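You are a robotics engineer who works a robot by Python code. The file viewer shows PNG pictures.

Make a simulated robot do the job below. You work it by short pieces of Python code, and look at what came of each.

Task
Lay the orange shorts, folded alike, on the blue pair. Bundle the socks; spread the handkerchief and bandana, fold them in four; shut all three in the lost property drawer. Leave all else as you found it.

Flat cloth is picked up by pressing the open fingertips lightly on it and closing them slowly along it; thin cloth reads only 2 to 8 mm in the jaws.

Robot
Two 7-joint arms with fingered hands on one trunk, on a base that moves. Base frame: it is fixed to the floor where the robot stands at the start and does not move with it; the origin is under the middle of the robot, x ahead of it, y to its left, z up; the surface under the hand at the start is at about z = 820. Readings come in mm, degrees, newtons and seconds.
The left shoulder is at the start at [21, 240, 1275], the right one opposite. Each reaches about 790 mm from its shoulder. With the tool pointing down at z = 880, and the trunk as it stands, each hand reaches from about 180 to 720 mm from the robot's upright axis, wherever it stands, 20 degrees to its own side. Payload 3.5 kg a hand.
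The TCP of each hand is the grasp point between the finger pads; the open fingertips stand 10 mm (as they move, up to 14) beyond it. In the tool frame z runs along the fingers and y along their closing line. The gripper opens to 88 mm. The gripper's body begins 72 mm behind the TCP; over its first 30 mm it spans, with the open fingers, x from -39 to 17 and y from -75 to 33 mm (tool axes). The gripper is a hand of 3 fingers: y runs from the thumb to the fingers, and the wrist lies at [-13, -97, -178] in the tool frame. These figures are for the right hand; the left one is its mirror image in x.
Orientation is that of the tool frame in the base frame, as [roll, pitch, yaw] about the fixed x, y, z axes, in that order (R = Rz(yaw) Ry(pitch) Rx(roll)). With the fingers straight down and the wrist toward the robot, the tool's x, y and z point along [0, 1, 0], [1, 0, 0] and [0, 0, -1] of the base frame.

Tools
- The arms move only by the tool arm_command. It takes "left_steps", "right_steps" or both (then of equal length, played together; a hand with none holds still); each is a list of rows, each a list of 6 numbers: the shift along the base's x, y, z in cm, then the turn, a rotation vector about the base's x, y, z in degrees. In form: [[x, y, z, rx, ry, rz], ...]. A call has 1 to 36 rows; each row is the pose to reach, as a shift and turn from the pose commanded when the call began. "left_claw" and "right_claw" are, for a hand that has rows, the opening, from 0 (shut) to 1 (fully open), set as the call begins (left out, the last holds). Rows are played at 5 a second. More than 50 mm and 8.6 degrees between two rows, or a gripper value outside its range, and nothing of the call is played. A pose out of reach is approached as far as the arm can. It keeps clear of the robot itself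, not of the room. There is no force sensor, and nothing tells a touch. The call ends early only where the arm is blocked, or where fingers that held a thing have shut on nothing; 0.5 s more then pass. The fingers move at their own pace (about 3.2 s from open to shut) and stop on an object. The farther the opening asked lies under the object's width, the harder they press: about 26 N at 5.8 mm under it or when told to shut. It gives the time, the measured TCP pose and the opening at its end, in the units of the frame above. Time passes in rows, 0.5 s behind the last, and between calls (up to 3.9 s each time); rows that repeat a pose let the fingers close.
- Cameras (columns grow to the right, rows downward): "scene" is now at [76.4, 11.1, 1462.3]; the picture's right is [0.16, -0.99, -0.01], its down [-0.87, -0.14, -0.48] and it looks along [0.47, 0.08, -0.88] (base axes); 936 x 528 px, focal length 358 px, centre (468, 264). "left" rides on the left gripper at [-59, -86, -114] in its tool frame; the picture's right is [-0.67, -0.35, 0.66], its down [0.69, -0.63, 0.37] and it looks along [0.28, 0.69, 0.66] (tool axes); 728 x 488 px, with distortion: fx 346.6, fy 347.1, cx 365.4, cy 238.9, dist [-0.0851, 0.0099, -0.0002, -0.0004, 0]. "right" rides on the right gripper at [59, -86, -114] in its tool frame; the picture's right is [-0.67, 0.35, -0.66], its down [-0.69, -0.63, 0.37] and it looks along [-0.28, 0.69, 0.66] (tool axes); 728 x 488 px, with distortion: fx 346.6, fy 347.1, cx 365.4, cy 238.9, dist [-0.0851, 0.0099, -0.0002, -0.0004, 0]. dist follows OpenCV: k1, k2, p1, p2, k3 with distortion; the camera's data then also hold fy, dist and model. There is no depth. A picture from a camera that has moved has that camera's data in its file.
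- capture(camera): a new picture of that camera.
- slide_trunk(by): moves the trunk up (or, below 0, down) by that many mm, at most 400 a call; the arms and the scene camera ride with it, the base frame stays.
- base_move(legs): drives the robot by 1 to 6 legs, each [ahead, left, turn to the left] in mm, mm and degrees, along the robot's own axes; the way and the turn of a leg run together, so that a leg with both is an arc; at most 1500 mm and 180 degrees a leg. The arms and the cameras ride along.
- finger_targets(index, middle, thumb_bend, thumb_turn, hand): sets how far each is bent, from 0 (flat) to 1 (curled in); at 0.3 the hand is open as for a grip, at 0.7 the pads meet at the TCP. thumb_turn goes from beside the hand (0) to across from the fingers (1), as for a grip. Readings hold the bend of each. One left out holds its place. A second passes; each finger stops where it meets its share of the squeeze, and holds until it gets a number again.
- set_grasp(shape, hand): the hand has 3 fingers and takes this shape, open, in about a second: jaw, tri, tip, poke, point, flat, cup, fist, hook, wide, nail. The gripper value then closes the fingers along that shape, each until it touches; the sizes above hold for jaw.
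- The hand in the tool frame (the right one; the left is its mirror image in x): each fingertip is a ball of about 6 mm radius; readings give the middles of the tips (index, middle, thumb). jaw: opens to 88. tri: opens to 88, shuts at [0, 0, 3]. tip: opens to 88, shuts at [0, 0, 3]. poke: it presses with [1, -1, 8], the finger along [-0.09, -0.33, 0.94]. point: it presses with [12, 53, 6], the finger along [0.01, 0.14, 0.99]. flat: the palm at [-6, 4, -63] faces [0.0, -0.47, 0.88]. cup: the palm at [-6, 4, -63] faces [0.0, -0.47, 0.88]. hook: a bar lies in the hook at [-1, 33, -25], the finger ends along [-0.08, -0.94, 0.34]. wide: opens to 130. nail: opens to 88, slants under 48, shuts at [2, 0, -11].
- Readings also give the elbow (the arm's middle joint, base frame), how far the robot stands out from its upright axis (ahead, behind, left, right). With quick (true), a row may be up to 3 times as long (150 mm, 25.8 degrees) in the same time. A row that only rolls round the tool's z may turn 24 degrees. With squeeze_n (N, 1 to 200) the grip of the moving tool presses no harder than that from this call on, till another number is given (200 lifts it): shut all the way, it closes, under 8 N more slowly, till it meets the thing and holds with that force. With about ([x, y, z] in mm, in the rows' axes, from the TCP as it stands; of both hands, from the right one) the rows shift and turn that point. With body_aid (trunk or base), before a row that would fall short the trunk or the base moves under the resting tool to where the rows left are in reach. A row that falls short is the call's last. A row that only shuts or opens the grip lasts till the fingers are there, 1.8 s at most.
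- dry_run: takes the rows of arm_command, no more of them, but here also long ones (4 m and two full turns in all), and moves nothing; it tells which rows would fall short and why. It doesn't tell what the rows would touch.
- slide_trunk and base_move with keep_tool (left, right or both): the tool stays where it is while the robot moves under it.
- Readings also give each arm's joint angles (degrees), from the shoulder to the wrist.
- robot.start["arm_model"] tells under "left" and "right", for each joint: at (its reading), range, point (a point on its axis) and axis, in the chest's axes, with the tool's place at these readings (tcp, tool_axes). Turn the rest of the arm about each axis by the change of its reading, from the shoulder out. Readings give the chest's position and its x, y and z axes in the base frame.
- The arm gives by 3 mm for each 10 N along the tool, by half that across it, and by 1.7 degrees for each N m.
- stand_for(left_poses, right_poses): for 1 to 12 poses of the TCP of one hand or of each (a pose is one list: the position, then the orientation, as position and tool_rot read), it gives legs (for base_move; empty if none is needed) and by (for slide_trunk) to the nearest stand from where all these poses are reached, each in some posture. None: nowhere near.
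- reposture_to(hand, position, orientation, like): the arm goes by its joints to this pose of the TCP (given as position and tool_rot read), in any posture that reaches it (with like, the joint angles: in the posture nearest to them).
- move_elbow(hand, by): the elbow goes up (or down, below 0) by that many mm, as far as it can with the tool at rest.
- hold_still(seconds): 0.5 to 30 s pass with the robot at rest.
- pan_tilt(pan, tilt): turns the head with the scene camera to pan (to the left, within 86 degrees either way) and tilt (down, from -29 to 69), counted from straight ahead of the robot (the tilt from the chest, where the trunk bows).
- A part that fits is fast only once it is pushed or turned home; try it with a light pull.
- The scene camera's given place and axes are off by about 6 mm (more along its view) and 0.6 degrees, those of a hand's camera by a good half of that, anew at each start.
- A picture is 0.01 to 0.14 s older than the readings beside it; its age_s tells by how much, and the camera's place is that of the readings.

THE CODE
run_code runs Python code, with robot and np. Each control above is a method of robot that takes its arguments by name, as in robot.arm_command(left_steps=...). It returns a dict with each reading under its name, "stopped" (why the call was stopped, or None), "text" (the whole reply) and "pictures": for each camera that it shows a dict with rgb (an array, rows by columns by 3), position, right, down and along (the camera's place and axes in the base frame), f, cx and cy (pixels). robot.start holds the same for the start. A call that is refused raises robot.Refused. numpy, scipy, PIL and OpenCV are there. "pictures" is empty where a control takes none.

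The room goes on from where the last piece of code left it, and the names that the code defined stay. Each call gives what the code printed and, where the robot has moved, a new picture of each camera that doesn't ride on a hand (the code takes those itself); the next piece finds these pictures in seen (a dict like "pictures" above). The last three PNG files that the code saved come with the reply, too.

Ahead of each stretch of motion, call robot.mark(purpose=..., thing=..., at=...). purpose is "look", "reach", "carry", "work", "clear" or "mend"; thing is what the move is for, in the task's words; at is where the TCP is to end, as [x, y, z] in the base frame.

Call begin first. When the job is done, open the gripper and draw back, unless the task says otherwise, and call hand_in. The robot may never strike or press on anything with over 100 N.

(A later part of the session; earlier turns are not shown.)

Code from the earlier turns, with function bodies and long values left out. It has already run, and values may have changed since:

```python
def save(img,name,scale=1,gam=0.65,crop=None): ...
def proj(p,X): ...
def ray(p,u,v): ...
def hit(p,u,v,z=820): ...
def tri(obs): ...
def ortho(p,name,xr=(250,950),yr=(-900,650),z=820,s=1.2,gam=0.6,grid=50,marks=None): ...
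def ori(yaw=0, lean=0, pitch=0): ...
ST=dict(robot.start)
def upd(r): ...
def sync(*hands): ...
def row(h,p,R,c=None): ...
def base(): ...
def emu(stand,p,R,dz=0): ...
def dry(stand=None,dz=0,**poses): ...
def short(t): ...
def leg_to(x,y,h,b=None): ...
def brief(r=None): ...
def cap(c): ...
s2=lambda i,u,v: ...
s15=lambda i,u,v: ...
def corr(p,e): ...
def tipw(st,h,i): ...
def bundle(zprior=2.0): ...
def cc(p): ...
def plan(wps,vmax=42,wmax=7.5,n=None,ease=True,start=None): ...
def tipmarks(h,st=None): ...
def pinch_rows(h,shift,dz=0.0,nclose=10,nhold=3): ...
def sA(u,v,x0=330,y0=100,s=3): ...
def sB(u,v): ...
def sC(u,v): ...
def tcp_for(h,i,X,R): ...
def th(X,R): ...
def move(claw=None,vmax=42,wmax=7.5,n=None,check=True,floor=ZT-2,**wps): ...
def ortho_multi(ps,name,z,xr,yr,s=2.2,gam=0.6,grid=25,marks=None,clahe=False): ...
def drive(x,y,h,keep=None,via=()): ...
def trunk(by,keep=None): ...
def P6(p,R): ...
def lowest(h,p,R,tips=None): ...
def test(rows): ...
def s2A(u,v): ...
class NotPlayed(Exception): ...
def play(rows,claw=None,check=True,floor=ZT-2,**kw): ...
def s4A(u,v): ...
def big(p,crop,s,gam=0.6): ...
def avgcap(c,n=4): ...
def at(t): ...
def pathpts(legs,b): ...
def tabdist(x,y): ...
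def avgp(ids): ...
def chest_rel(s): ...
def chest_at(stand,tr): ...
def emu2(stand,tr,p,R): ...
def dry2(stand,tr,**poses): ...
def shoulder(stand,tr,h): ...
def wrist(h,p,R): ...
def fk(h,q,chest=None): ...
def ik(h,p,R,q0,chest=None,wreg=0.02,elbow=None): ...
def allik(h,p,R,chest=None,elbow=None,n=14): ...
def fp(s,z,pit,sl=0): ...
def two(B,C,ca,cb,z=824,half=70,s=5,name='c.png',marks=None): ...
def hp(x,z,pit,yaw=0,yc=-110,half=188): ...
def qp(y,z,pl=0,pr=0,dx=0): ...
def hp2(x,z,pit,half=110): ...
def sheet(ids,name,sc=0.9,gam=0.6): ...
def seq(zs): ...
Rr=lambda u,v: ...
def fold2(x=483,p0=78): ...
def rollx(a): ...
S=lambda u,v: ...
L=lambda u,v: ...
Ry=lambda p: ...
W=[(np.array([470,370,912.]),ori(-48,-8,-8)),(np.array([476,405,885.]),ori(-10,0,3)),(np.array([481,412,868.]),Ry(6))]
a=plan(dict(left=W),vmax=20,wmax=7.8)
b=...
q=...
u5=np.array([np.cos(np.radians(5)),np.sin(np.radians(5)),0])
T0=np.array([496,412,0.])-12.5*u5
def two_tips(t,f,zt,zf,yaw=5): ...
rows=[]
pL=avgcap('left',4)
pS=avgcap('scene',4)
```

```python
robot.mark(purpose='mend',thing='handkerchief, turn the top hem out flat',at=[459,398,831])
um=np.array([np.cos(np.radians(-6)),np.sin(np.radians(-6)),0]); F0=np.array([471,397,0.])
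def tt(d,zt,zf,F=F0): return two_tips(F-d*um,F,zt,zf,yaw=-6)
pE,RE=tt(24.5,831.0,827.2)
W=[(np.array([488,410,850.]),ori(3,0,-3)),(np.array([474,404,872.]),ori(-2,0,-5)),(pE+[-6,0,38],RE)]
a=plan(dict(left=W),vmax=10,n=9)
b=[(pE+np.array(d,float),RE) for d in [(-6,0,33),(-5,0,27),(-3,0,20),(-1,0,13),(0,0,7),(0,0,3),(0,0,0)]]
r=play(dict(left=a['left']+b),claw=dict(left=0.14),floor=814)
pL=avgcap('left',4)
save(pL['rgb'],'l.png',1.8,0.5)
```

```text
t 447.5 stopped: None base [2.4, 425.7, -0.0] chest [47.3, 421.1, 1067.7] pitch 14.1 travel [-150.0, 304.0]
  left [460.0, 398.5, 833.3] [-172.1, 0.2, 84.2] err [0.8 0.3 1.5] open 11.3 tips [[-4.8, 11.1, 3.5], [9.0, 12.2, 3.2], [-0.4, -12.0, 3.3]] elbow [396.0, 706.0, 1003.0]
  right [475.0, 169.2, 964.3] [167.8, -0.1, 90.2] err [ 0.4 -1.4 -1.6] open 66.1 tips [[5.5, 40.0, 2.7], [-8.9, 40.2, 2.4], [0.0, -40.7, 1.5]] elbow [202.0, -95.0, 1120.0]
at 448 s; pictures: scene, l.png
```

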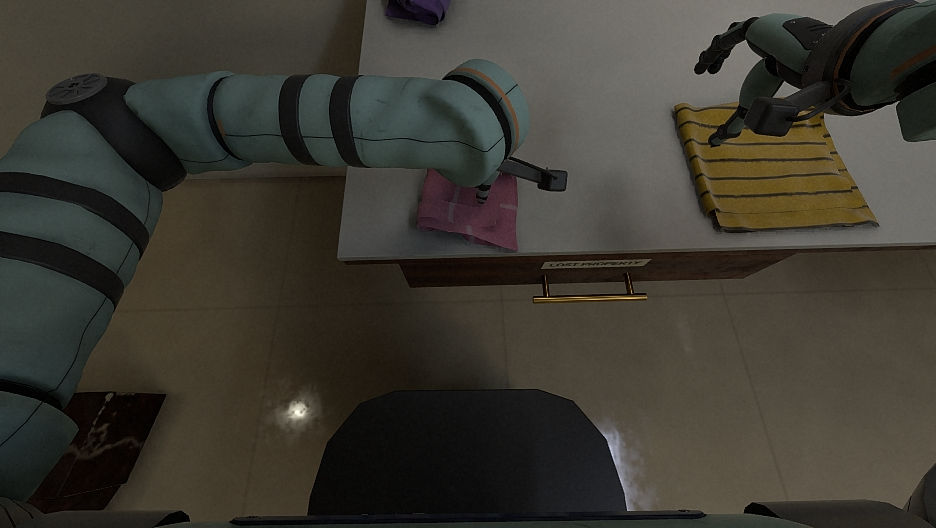

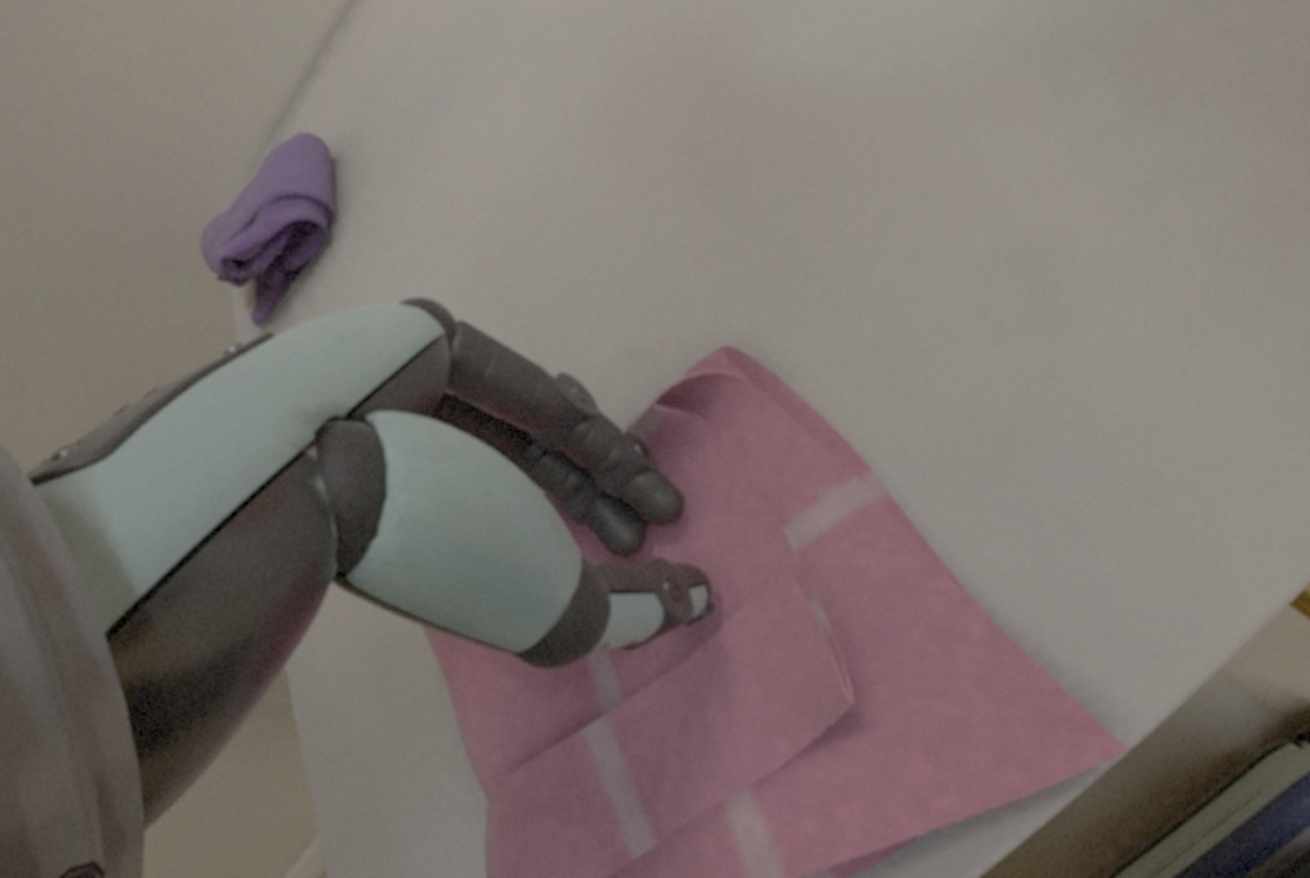

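```python
rows=[]
N=15
for i in range(1,N+1):
    d=min(97,24+5.1*i); u=i/N
    rows.append(tt(d,830.6,826.3,F0+np.array([45*(3*u*u-2*u**3),0,0])))
r=play(dict(left=rows),claw=dict(left=0.97),floor=814)
pL=avgcap('left',4); pS=avgcap('scene',3)
save(pL['rgb'],'l.png',1.8,0.5)
ortho_multi([pS,pL],'o.png',830,(370,580),(320,520),s=3.6,gam=0.55,marks=tipmarks('left'))
```

```text
t 451.2 stopped: None base [2.4, 425.7, -0.0] chest [46.8, 421.1, 1067.7] pitch 14.1 travel [-150.0, 304.0]
  left [468.0, 401.4, 832.7] [-178.2, 0.2, 83.9] err [ 0.1 -0.7  1.6] open 79.2 tips [[-5.6, 47.4, 2.3], [9.2, 46.8, 3.2], [0.1, -49.3, 1.8]] elbow [394.0, 712.0, 998.0]
  right [474.8, 169.2, 964.6] [167.8, -0.1, 90.2] err [ 0.2 -1.4 -1.3] open 66.1 tips [[5.5, 40.0, 2.7], [-8.9, 40.2, 2.4], [0.0, -40.7, 1.5]] elbow [202.0, -95.0, 1120.0]
at 451 s; pictures: scene, l.png, o.png
```

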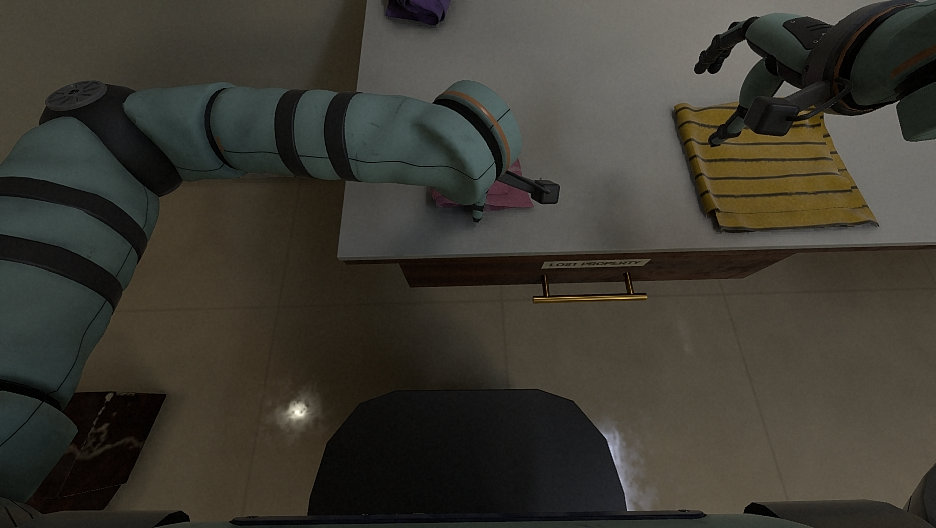

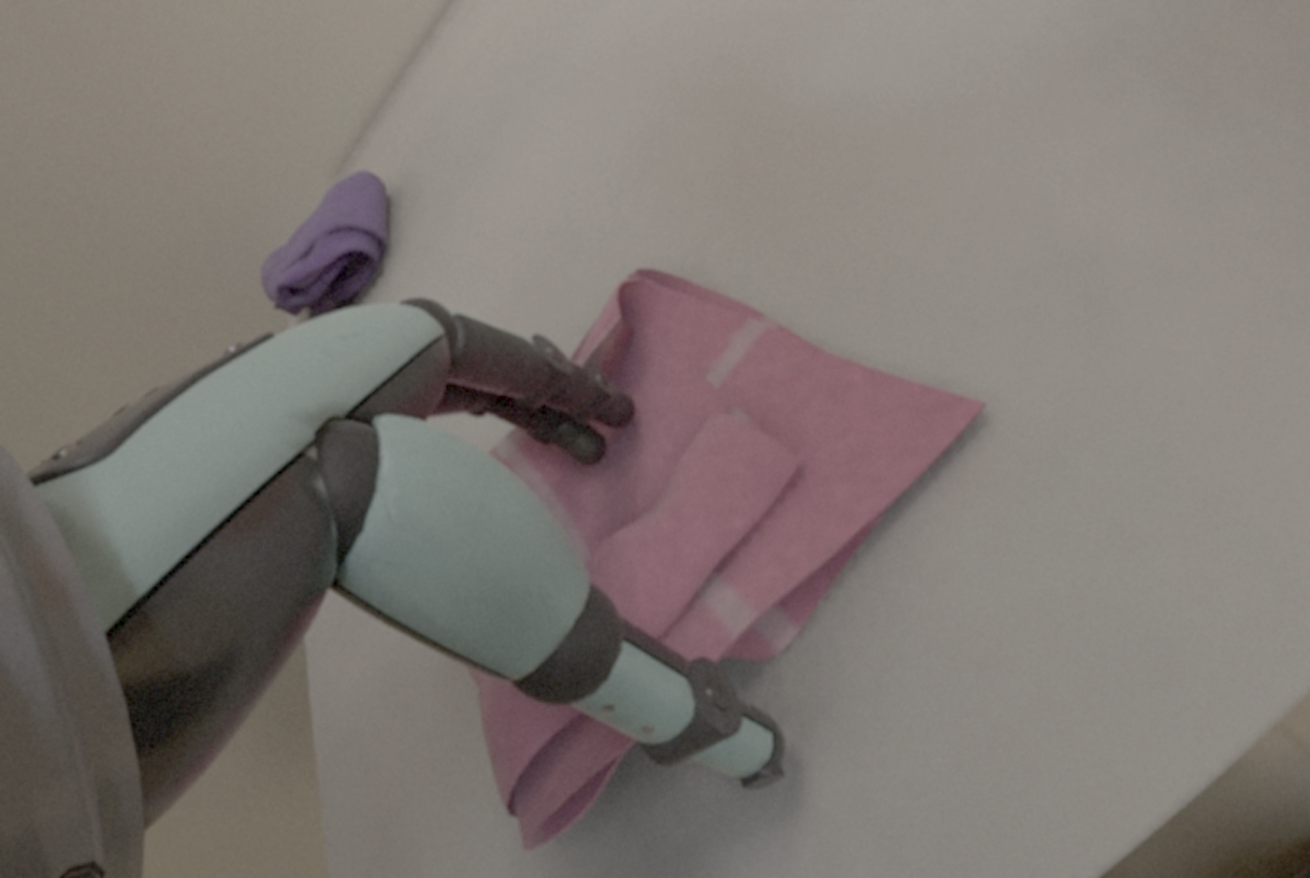

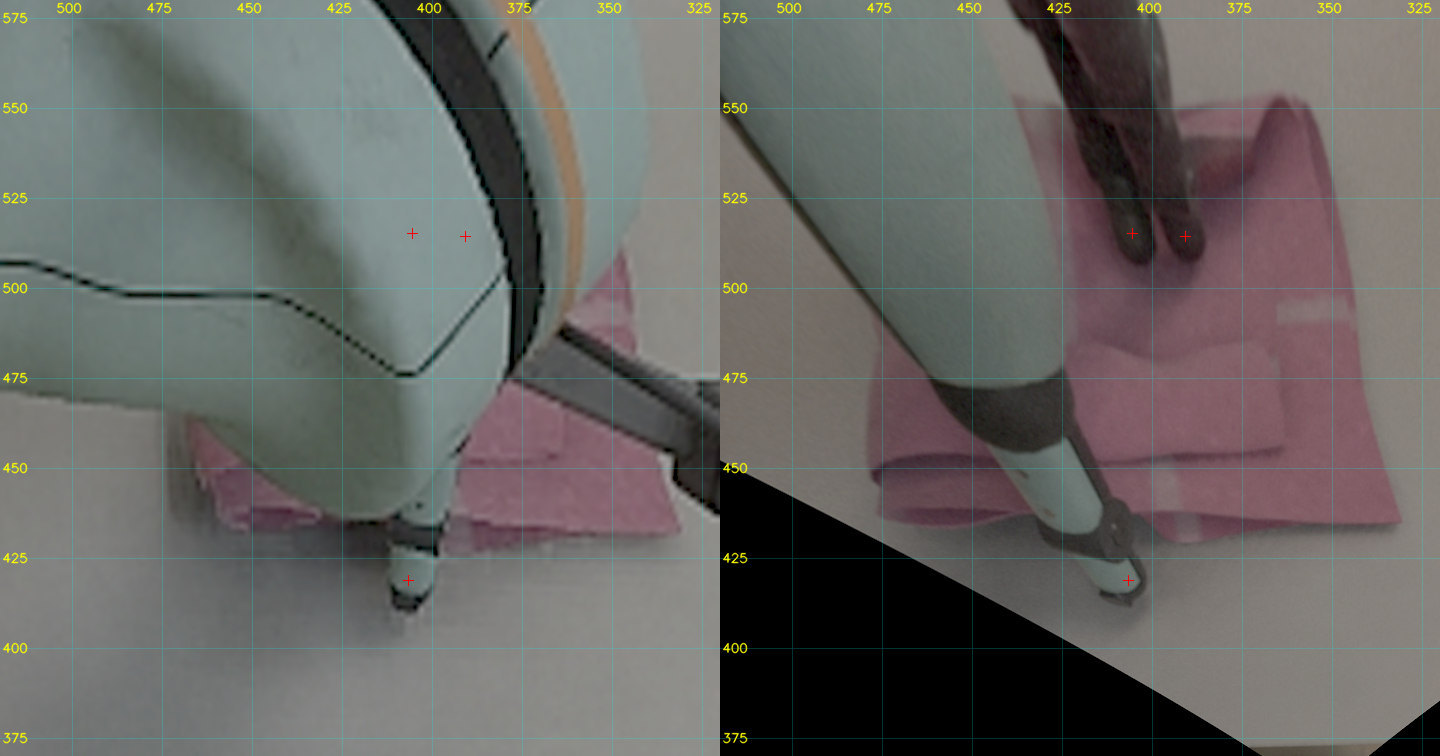

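```python
def tt2(d,zt,zf,F,yaw):
    u=np.array([np.cos(np.radians(yaw)),np.sin(np.radians(yaw)),0]); return two_tips(F-d*u,F,zt,zf,yaw=yaw)
Fa=np.array([516,397,0.]); Fb=np.array([512,385,0.])
rows=[]
N=14
for i in range(1,N+1):
    d=max(33,94-5.3*(i-0.5)); u=min(1,i/10); s=3*u*u-2*u**3
    lift=np.interp(i,[0,1,3,9,11,13,14],[0,7,18,18,11,2.5,0])
    rows.append(tt2(d,826.6+lift*1.35+(3 if i<9 else 0),826.6+lift,Fa+(Fb-Fa)*s,-6+8*s))
r=play(dict(left=rows),claw=dict(left=0.24),floor=814)
pL=avgcap('left',4)
save(pL['rgb'],'l.png',1.8,0.5)
```

```text
t 454.4 stopped: None base [2.4, 425.7, -0.0] chest [46.5, 421.2, 1067.9] pitch 14.1 travel [-150.0, 304.0]
  left [495.5, 384.6, 832.6] [179.5, 0.2, 92.0] err [0.  0.2 3.3] open 18.9 tips [[-4.7, 16.2, 4.2], [8.8, 17.0, 3.6], [-0.3, -16.9, 3.4]] elbow [401.0, 683.0, 1007.9]
  right [474.4, 169.3, 964.8] [167.8, -0.1, 90.2] err [-0.2 -1.3 -1.1] open 66.1 tips [[5.5, 40.0, 2.7], [-8.9, 40.2, 2.4], [0.0, -40.7, 1.5]] elbow [202.0, -95.0, 1120.0]
at 454 s; pictures: scene, l.png
```

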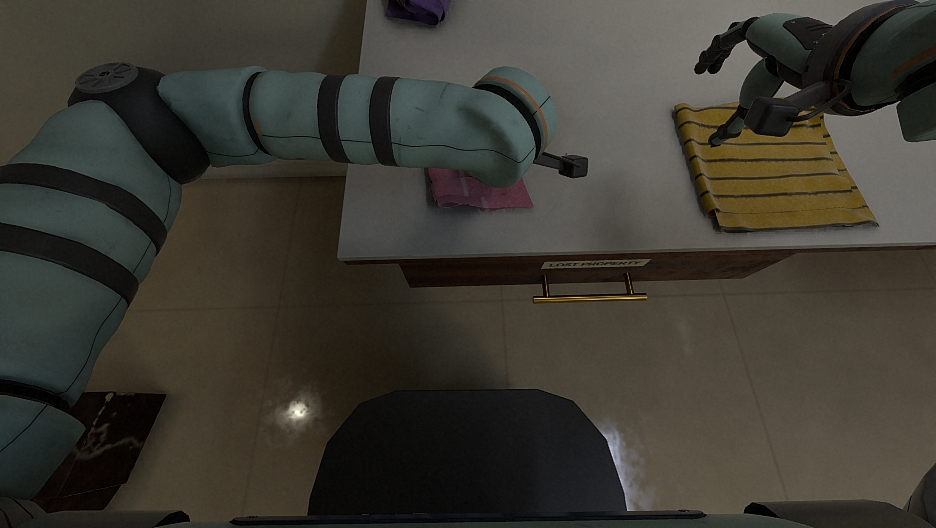

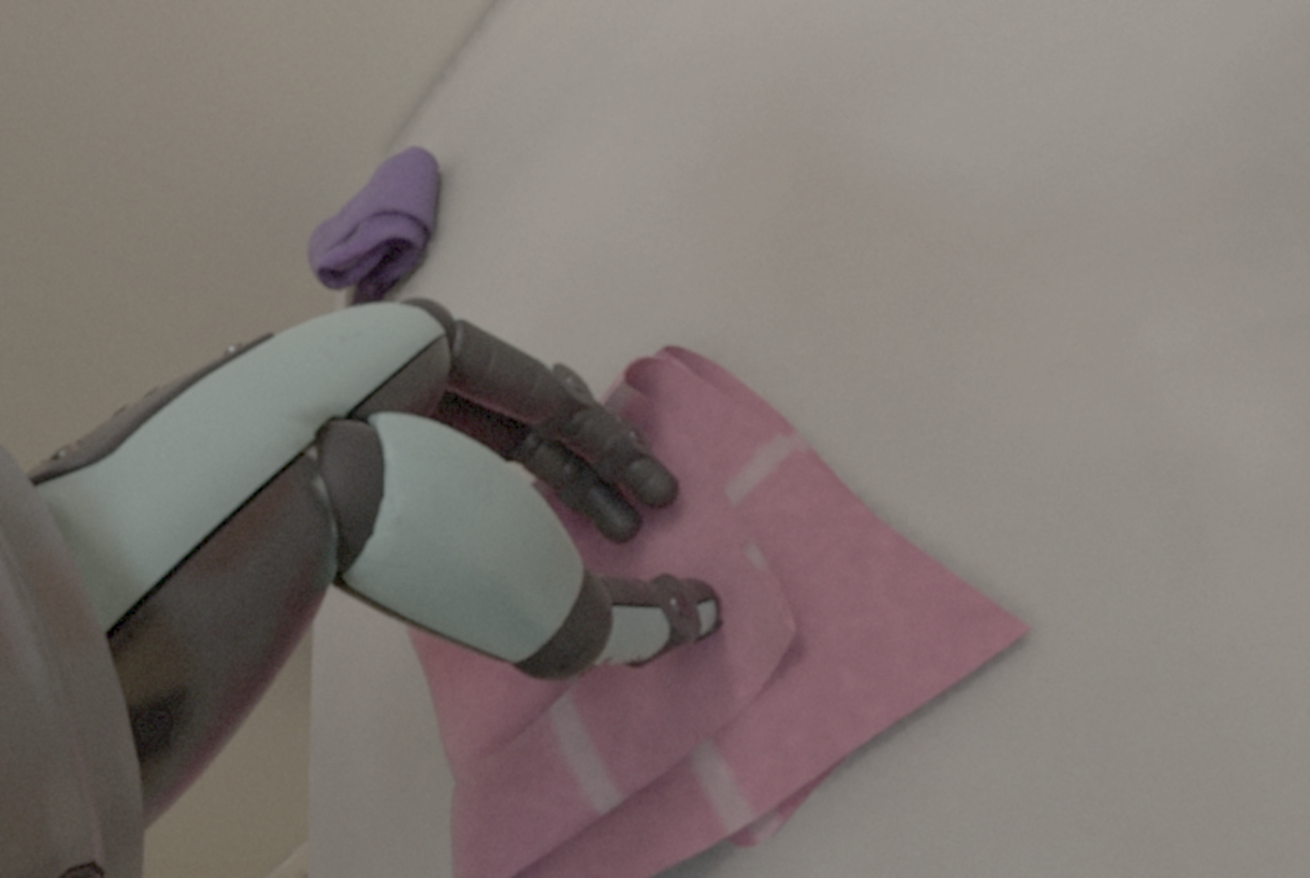

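```python
rows=[tt2(min(72,33+5.1*i),826.9,827.0,Fb,2) for i in range(1,9)]
r=play(dict(left=rows),claw=dict(left=0.67),floor=814)
pL=avgcap('left',4); pS=avgcap('scene',3)
save(pL['rgb'],'l.png',1.8,0.5)
ortho_multi([pS,pL],'o.png',830,(370,580),(320,520),s=3.6,gam=0.55,marks=tipmarks('left'))
```

```text
t 456.5 stopped: None base [2.4, 425.7, -0.0] chest [47.6, 421.1, 1067.6] pitch 14.1 travel [-150.0, 304.0]
  left [476.7, 384.1, 830.7] [179.3, 0.1, 92.0] err [0.7 0.4 1.1] open 20.4 tips [[-4.0, 11.7, 1.7], [8.8, 15.3, 1.5], [0.5, -14.2, 1.0]] elbow [401.0, 681.0, 1010.0]
  right [475.2, 169.2, 964.4] [167.8, -0.1, 90.2] err [ 0.6 -1.4 -1.5] open 66.1 tips [[5.5, 40.0, 2.7], [-8.9, 40.2, 2.4], [0.0, -40.7, 1.5]] elbow [202.0, -95.0, 1121.0]
at 457 s; pictures: scene, l.png, o.png
```

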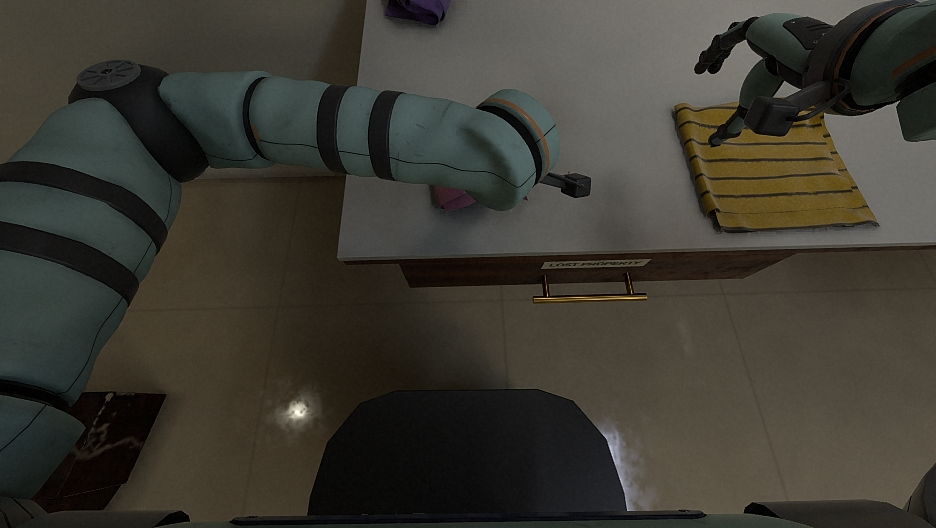

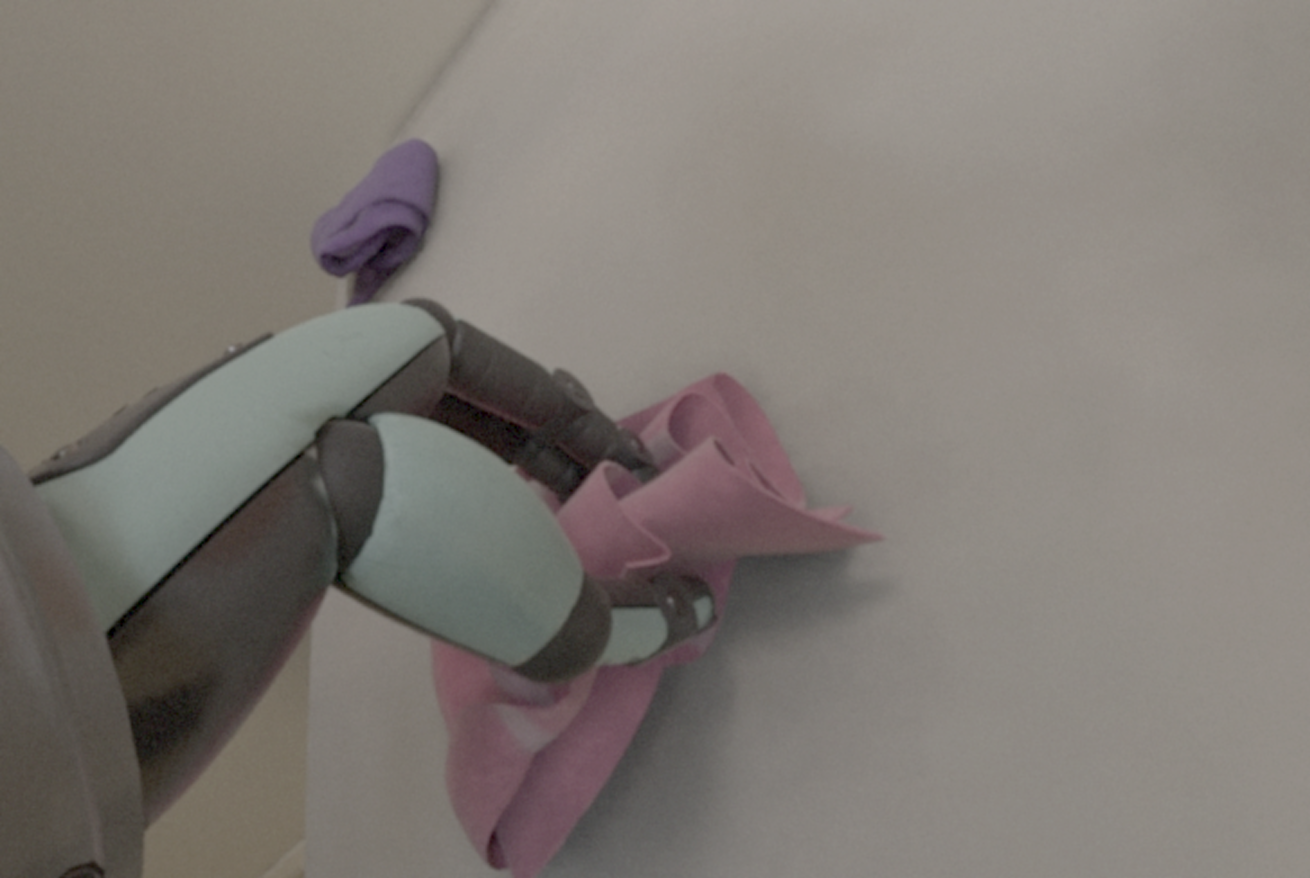

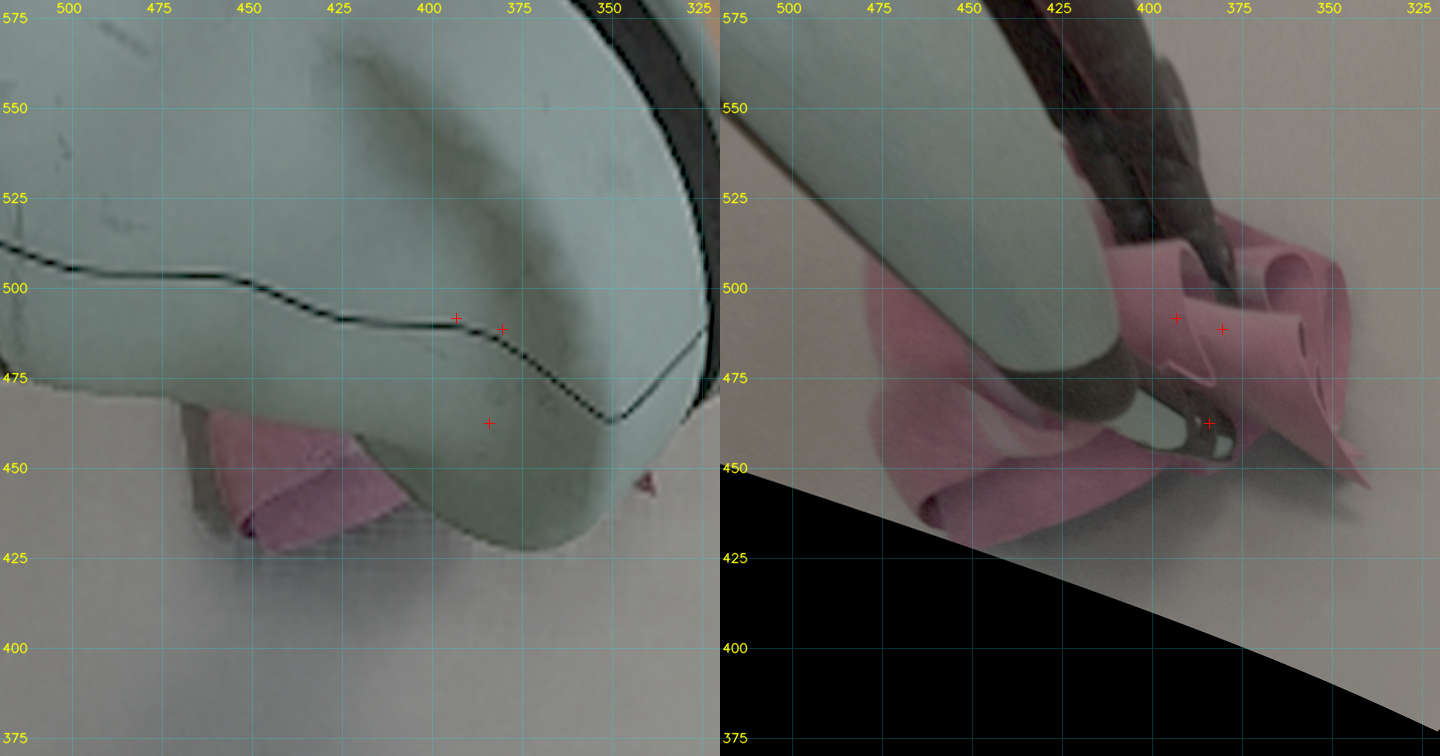

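```python
print(r['text'])
pL2=avgcap('left',2); brief()
print({k:v for k,v in ST.items() if 'bend' in k or 'finger' in k or 'grip' in k})
save(pL2['rgb'],'l.png',4,0.5,crop=(220,180,520,488))
```

```text
time_s: 456.5
left_position: [476.7, 384.1, 830.7]
left_tool_rot: [179.3, 0.1, 92.0]
left_opening: 20.4
left_shape: jaw
left_bend: [0.66, 0.63, 0.61, 1.0]
left_fingertips: [[-4.0, 11.7, 1.7], [8.8, 15.3, 1.5], [0.5, -14.2, 1.0]]
left_joint angles: [89.0, 27.3, -73.7, 111.1, 83.0, -122.6, 142.3]
left_elbow: [401.0, 681.0, 1010.0]
right_position: [475.2, 169.2, 964.4]
right_tool_rot: [167.8, -0.1, 90.2]
right_opening: 66.1
right_shape: jaw
right_bend: [0.39, 0.39, 0.4, 0.98]
right_fingertips: [[5.5, 40.0, 2.7], [-8.9, 40.2, 2.4], [0.0, -40.7, 1.5]]
right_joint angles: [67.6, 95.4, -40.7, 142.6, 81.1, -85.1, 100.2]
right_elbow: [202.0, -95.0, 1121.0]
left joints allow a turn about the tool's z of: [190.0, -20.0]
trunk travel left (down, up): [-150.0, 304.0]
robot x, y, heading: [2.4, 425.7, -0.0]
stands out: [530.0, 260.0, 320.0, 580.0]
chest position: [47.6, 421.1, 1067.6]
chest axes: [[0.9697, 0.0011, -0.2443], [-0.0008, 1.0, 0.0012], [0.2443, -0.001, 0.9697]]
head pan, tilt: [0.0, 53.9]
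t 456.5 stopped: None base [2.4, 425.7, -0.0] chest [47.6, 421.1, 1067.6] pitch 14.1 travel [-150.0, 304.0]
  left [476.7, 384.1, 830.7] [179.3, 0.1, 92.0] err [0.7 0.4 1.1] open 20.4 tips [[-4.0, 11.7, 1.7], [8.8, 15.3, 1.5], [0.5, -14.2, 1.0]] elbow [401.0, 681.0, 1010.0]
  right [475.2, 169.2, 964.4] [167.8, -0.1, 90.2] err [ 0.6 -1.4 -1.5] open 66.1 tips [[5.5, 40.0, 2.7], [-8.9, 40.2, 2.4], [0.0, -40.7, 1.5]] elbow [202.0, -95.0, 1121.0]
{'left_bend': [0.66, 0.63, 0.61, 1.0], 'left_fingertips': [[-4.0, 11.7, 1.7], [8.8, 15.3, 1.5], [0.5, -14.2, 1.0]], 'right_bend': [0.39, 0.39, 0.4, 0.98], 'right_fingertips': [[5.5, 40.0, 2.7], [-8.9, 40.2, 2.4], [0.0, -40.7, 1.5]]}
at 457 s; pictures: l.png
```

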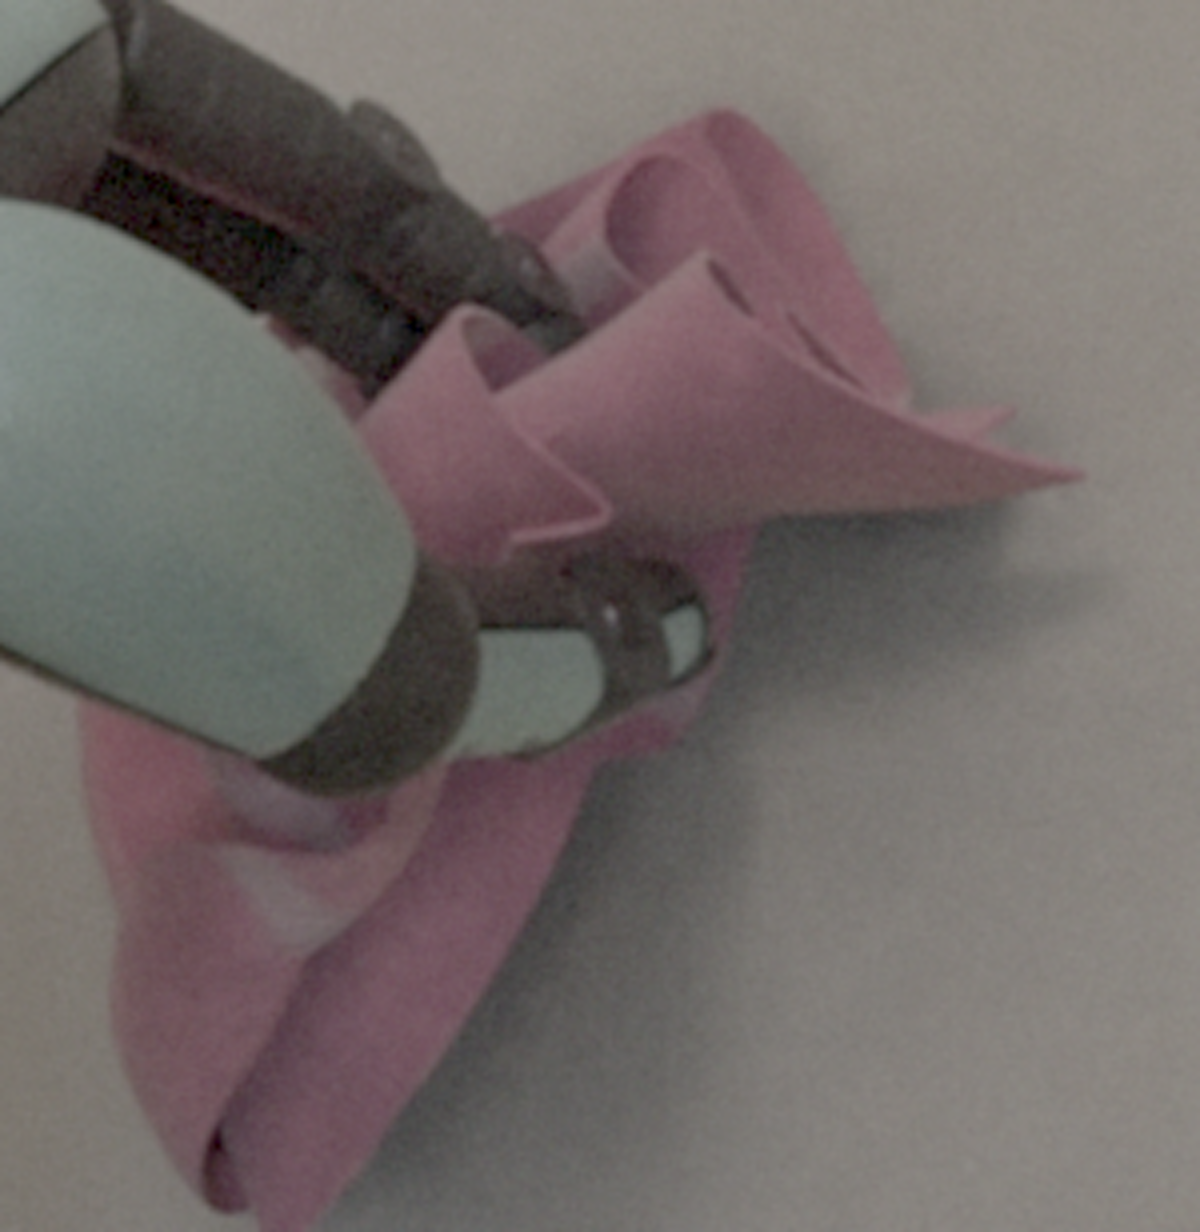

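```python
Fc=np.array([490,386,0.])
rows=[tt2(min(72,27+5.0*i),826.9+min(i,3)*2.2,827.0+0.3,Fc,2) for i in range(1,10)]
r=play(dict(left=rows),claw=dict(left=0.68),floor=814)
pL=avgcap('left',4); pS=avgcap('scene',3)
save(pL['rgb'],'l.png',3,0.5,crop=(220,150,640,488))
ortho_multi([pS,pL],'o.png',830,(370,580),(320,520),s=3.6,gam=0.55,marks=tipmarks('left'))
```

```text
t 459.3 stopped: None base [2.4, 425.7, -0.0] chest [47.4, 421.1, 1067.7] pitch 14.1 travel [-150.0, 304.0]
  left [455.1, 384.6, 834.4] [-175.6, 0.3, 92.1] err [ 0.9 -0.2  1.3] open 59.4 tips [[-5.3, 34.5, 2.7], [9.5, 34.8, 3.6], [-0.8, -36.8, 3.0]] elbow [402.0, 682.0, 1015.0]
  right [475.1, 169.2, 964.4] [167.8, -0.1, 90.2] err [ 0.5 -1.4 -1.5] open 66.1 tips [[5.5, 40.0, 2.7], [-8.9, 40.2, 2.4], [0.0, -40.7, 1.5]] elbow [202.0, -95.0, 1120.0]
at 460 s; pictures: scene, l.png, o.png
```

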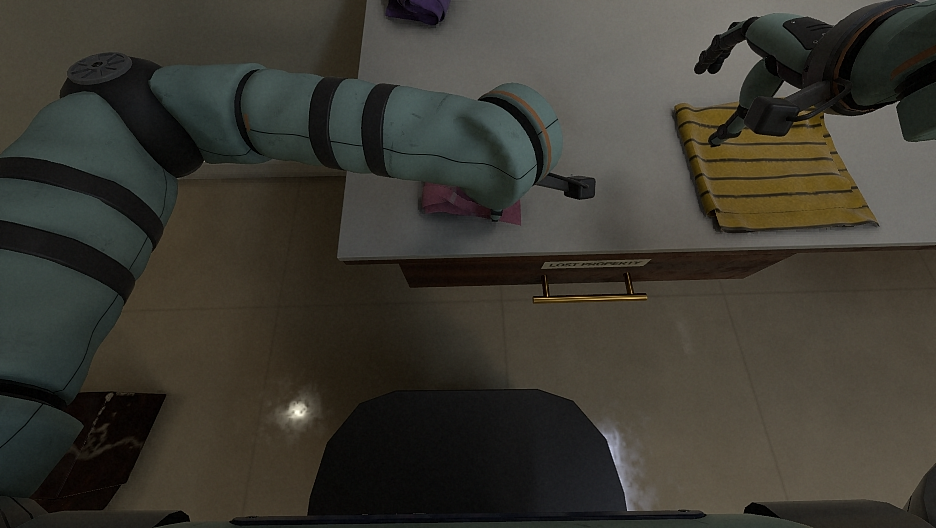

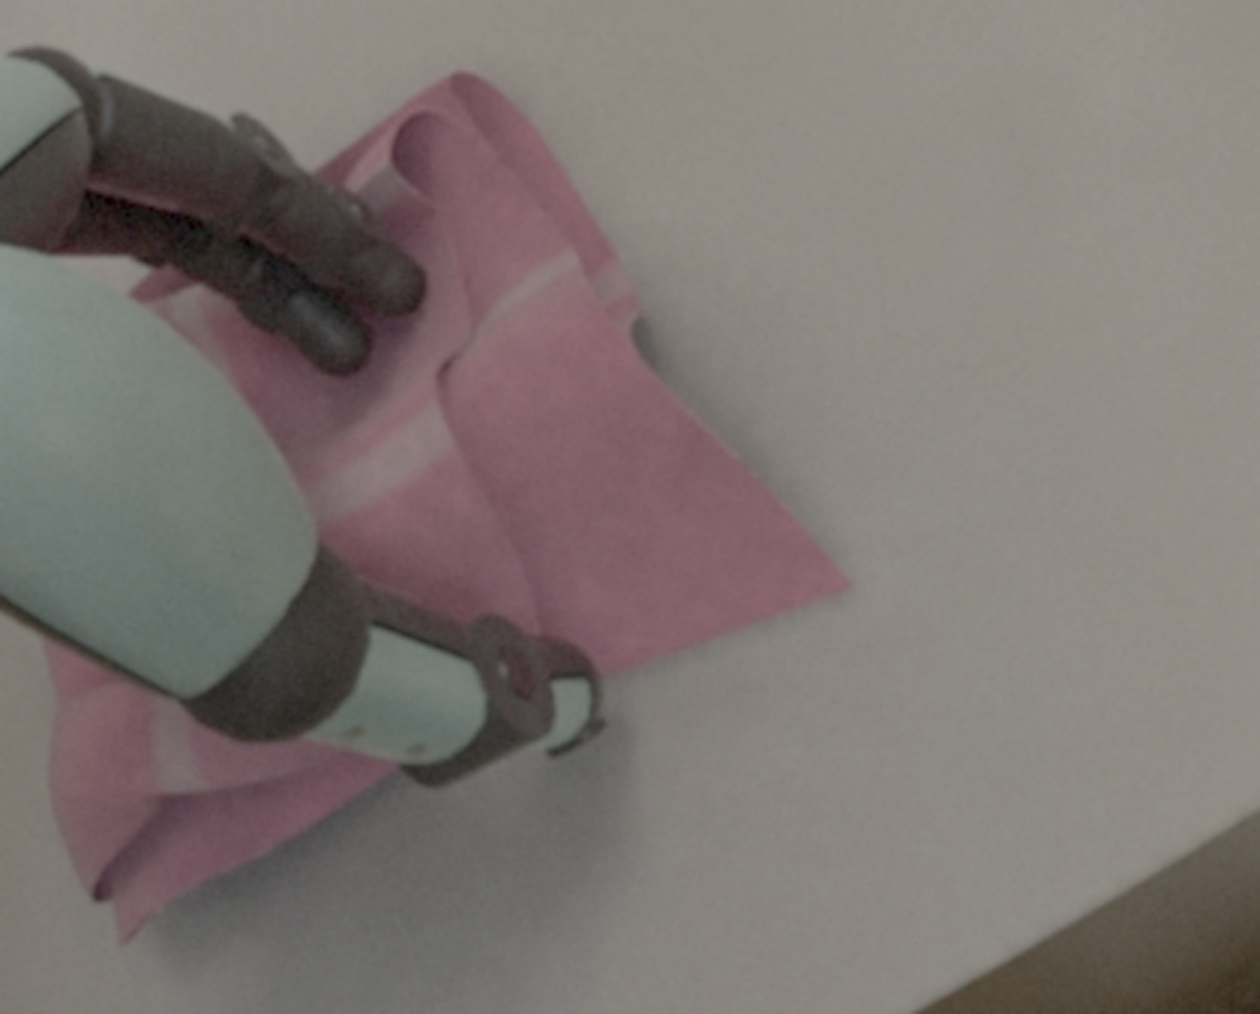

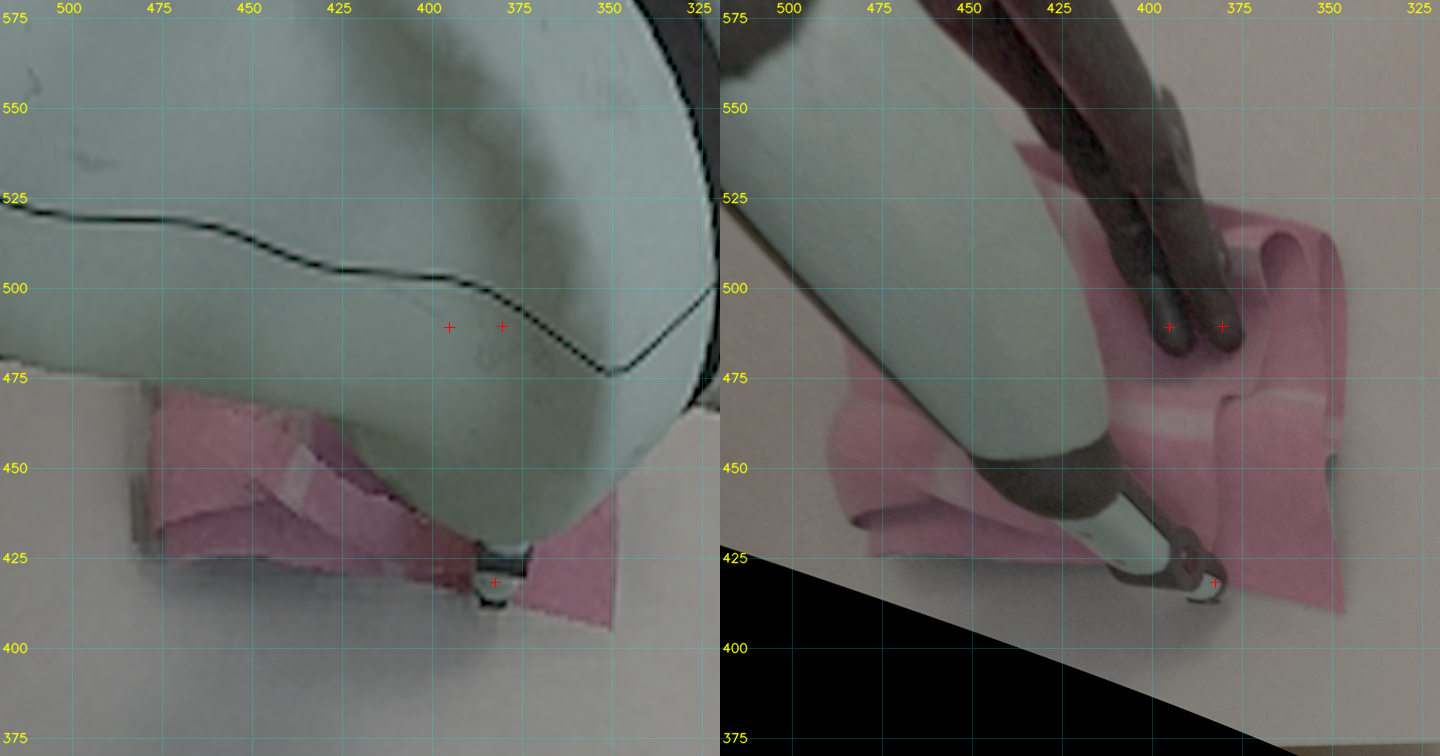

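```python
robot.mark(purpose='clear',thing='handkerchief',at=[470,395,900])
rows=[tt2(min(88,72+5.0*i),833.5,827.3,Fc,2) for i in range(1,4)]
p_,R_=rows[-1]
a=plan(dict(left=[(p_+[0,0,22],R_),(np.array([480,400,905.]),ori(2,0,-3))]),vmax=20,start=dict(left=rows[-1]))
r=play(dict(left=rows+a['left']),claw=dict(left=0.87),floor=814)
pL=avgcap('left',4); pS=avgcap('scene',3)
save(pL['rgb'],'l.png',3,0.5,crop=(220,150,640,488))
ortho_multi([pS,pL],'o.png',830,(370,580),(320,520),s=3.6,gam=0.55)
```

```text
t 461.8 stopped: None base [2.4, 425.7, -0.0] chest [48.1, 421.1, 1067.0] pitch 14.2 travel [-150.0, 304.0]
  left [479.9, 400.1, 904.9] [-177.0, 0.2, 92.0] err [-0.1  0.1 -0.1] open 77.8 tips [[-4.4, 44.2, 4.8], [9.1, 45.0, 3.2], [0.4, -45.9, 3.1]] elbow [407.0, 697.0, 1062.0]
  right [475.2, 169.2, 964.4] [167.8, -0.1, 90.2] err [ 0.6 -1.4 -1.5] open 66.1 tips [[5.5, 40.0, 2.7], [-8.9, 40.2, 2.4], [0.0, -40.7, 1.5]] elbow [202.0, -95.0, 1121.0]
at 462 s; pictures: scene, l.png, o.png
```

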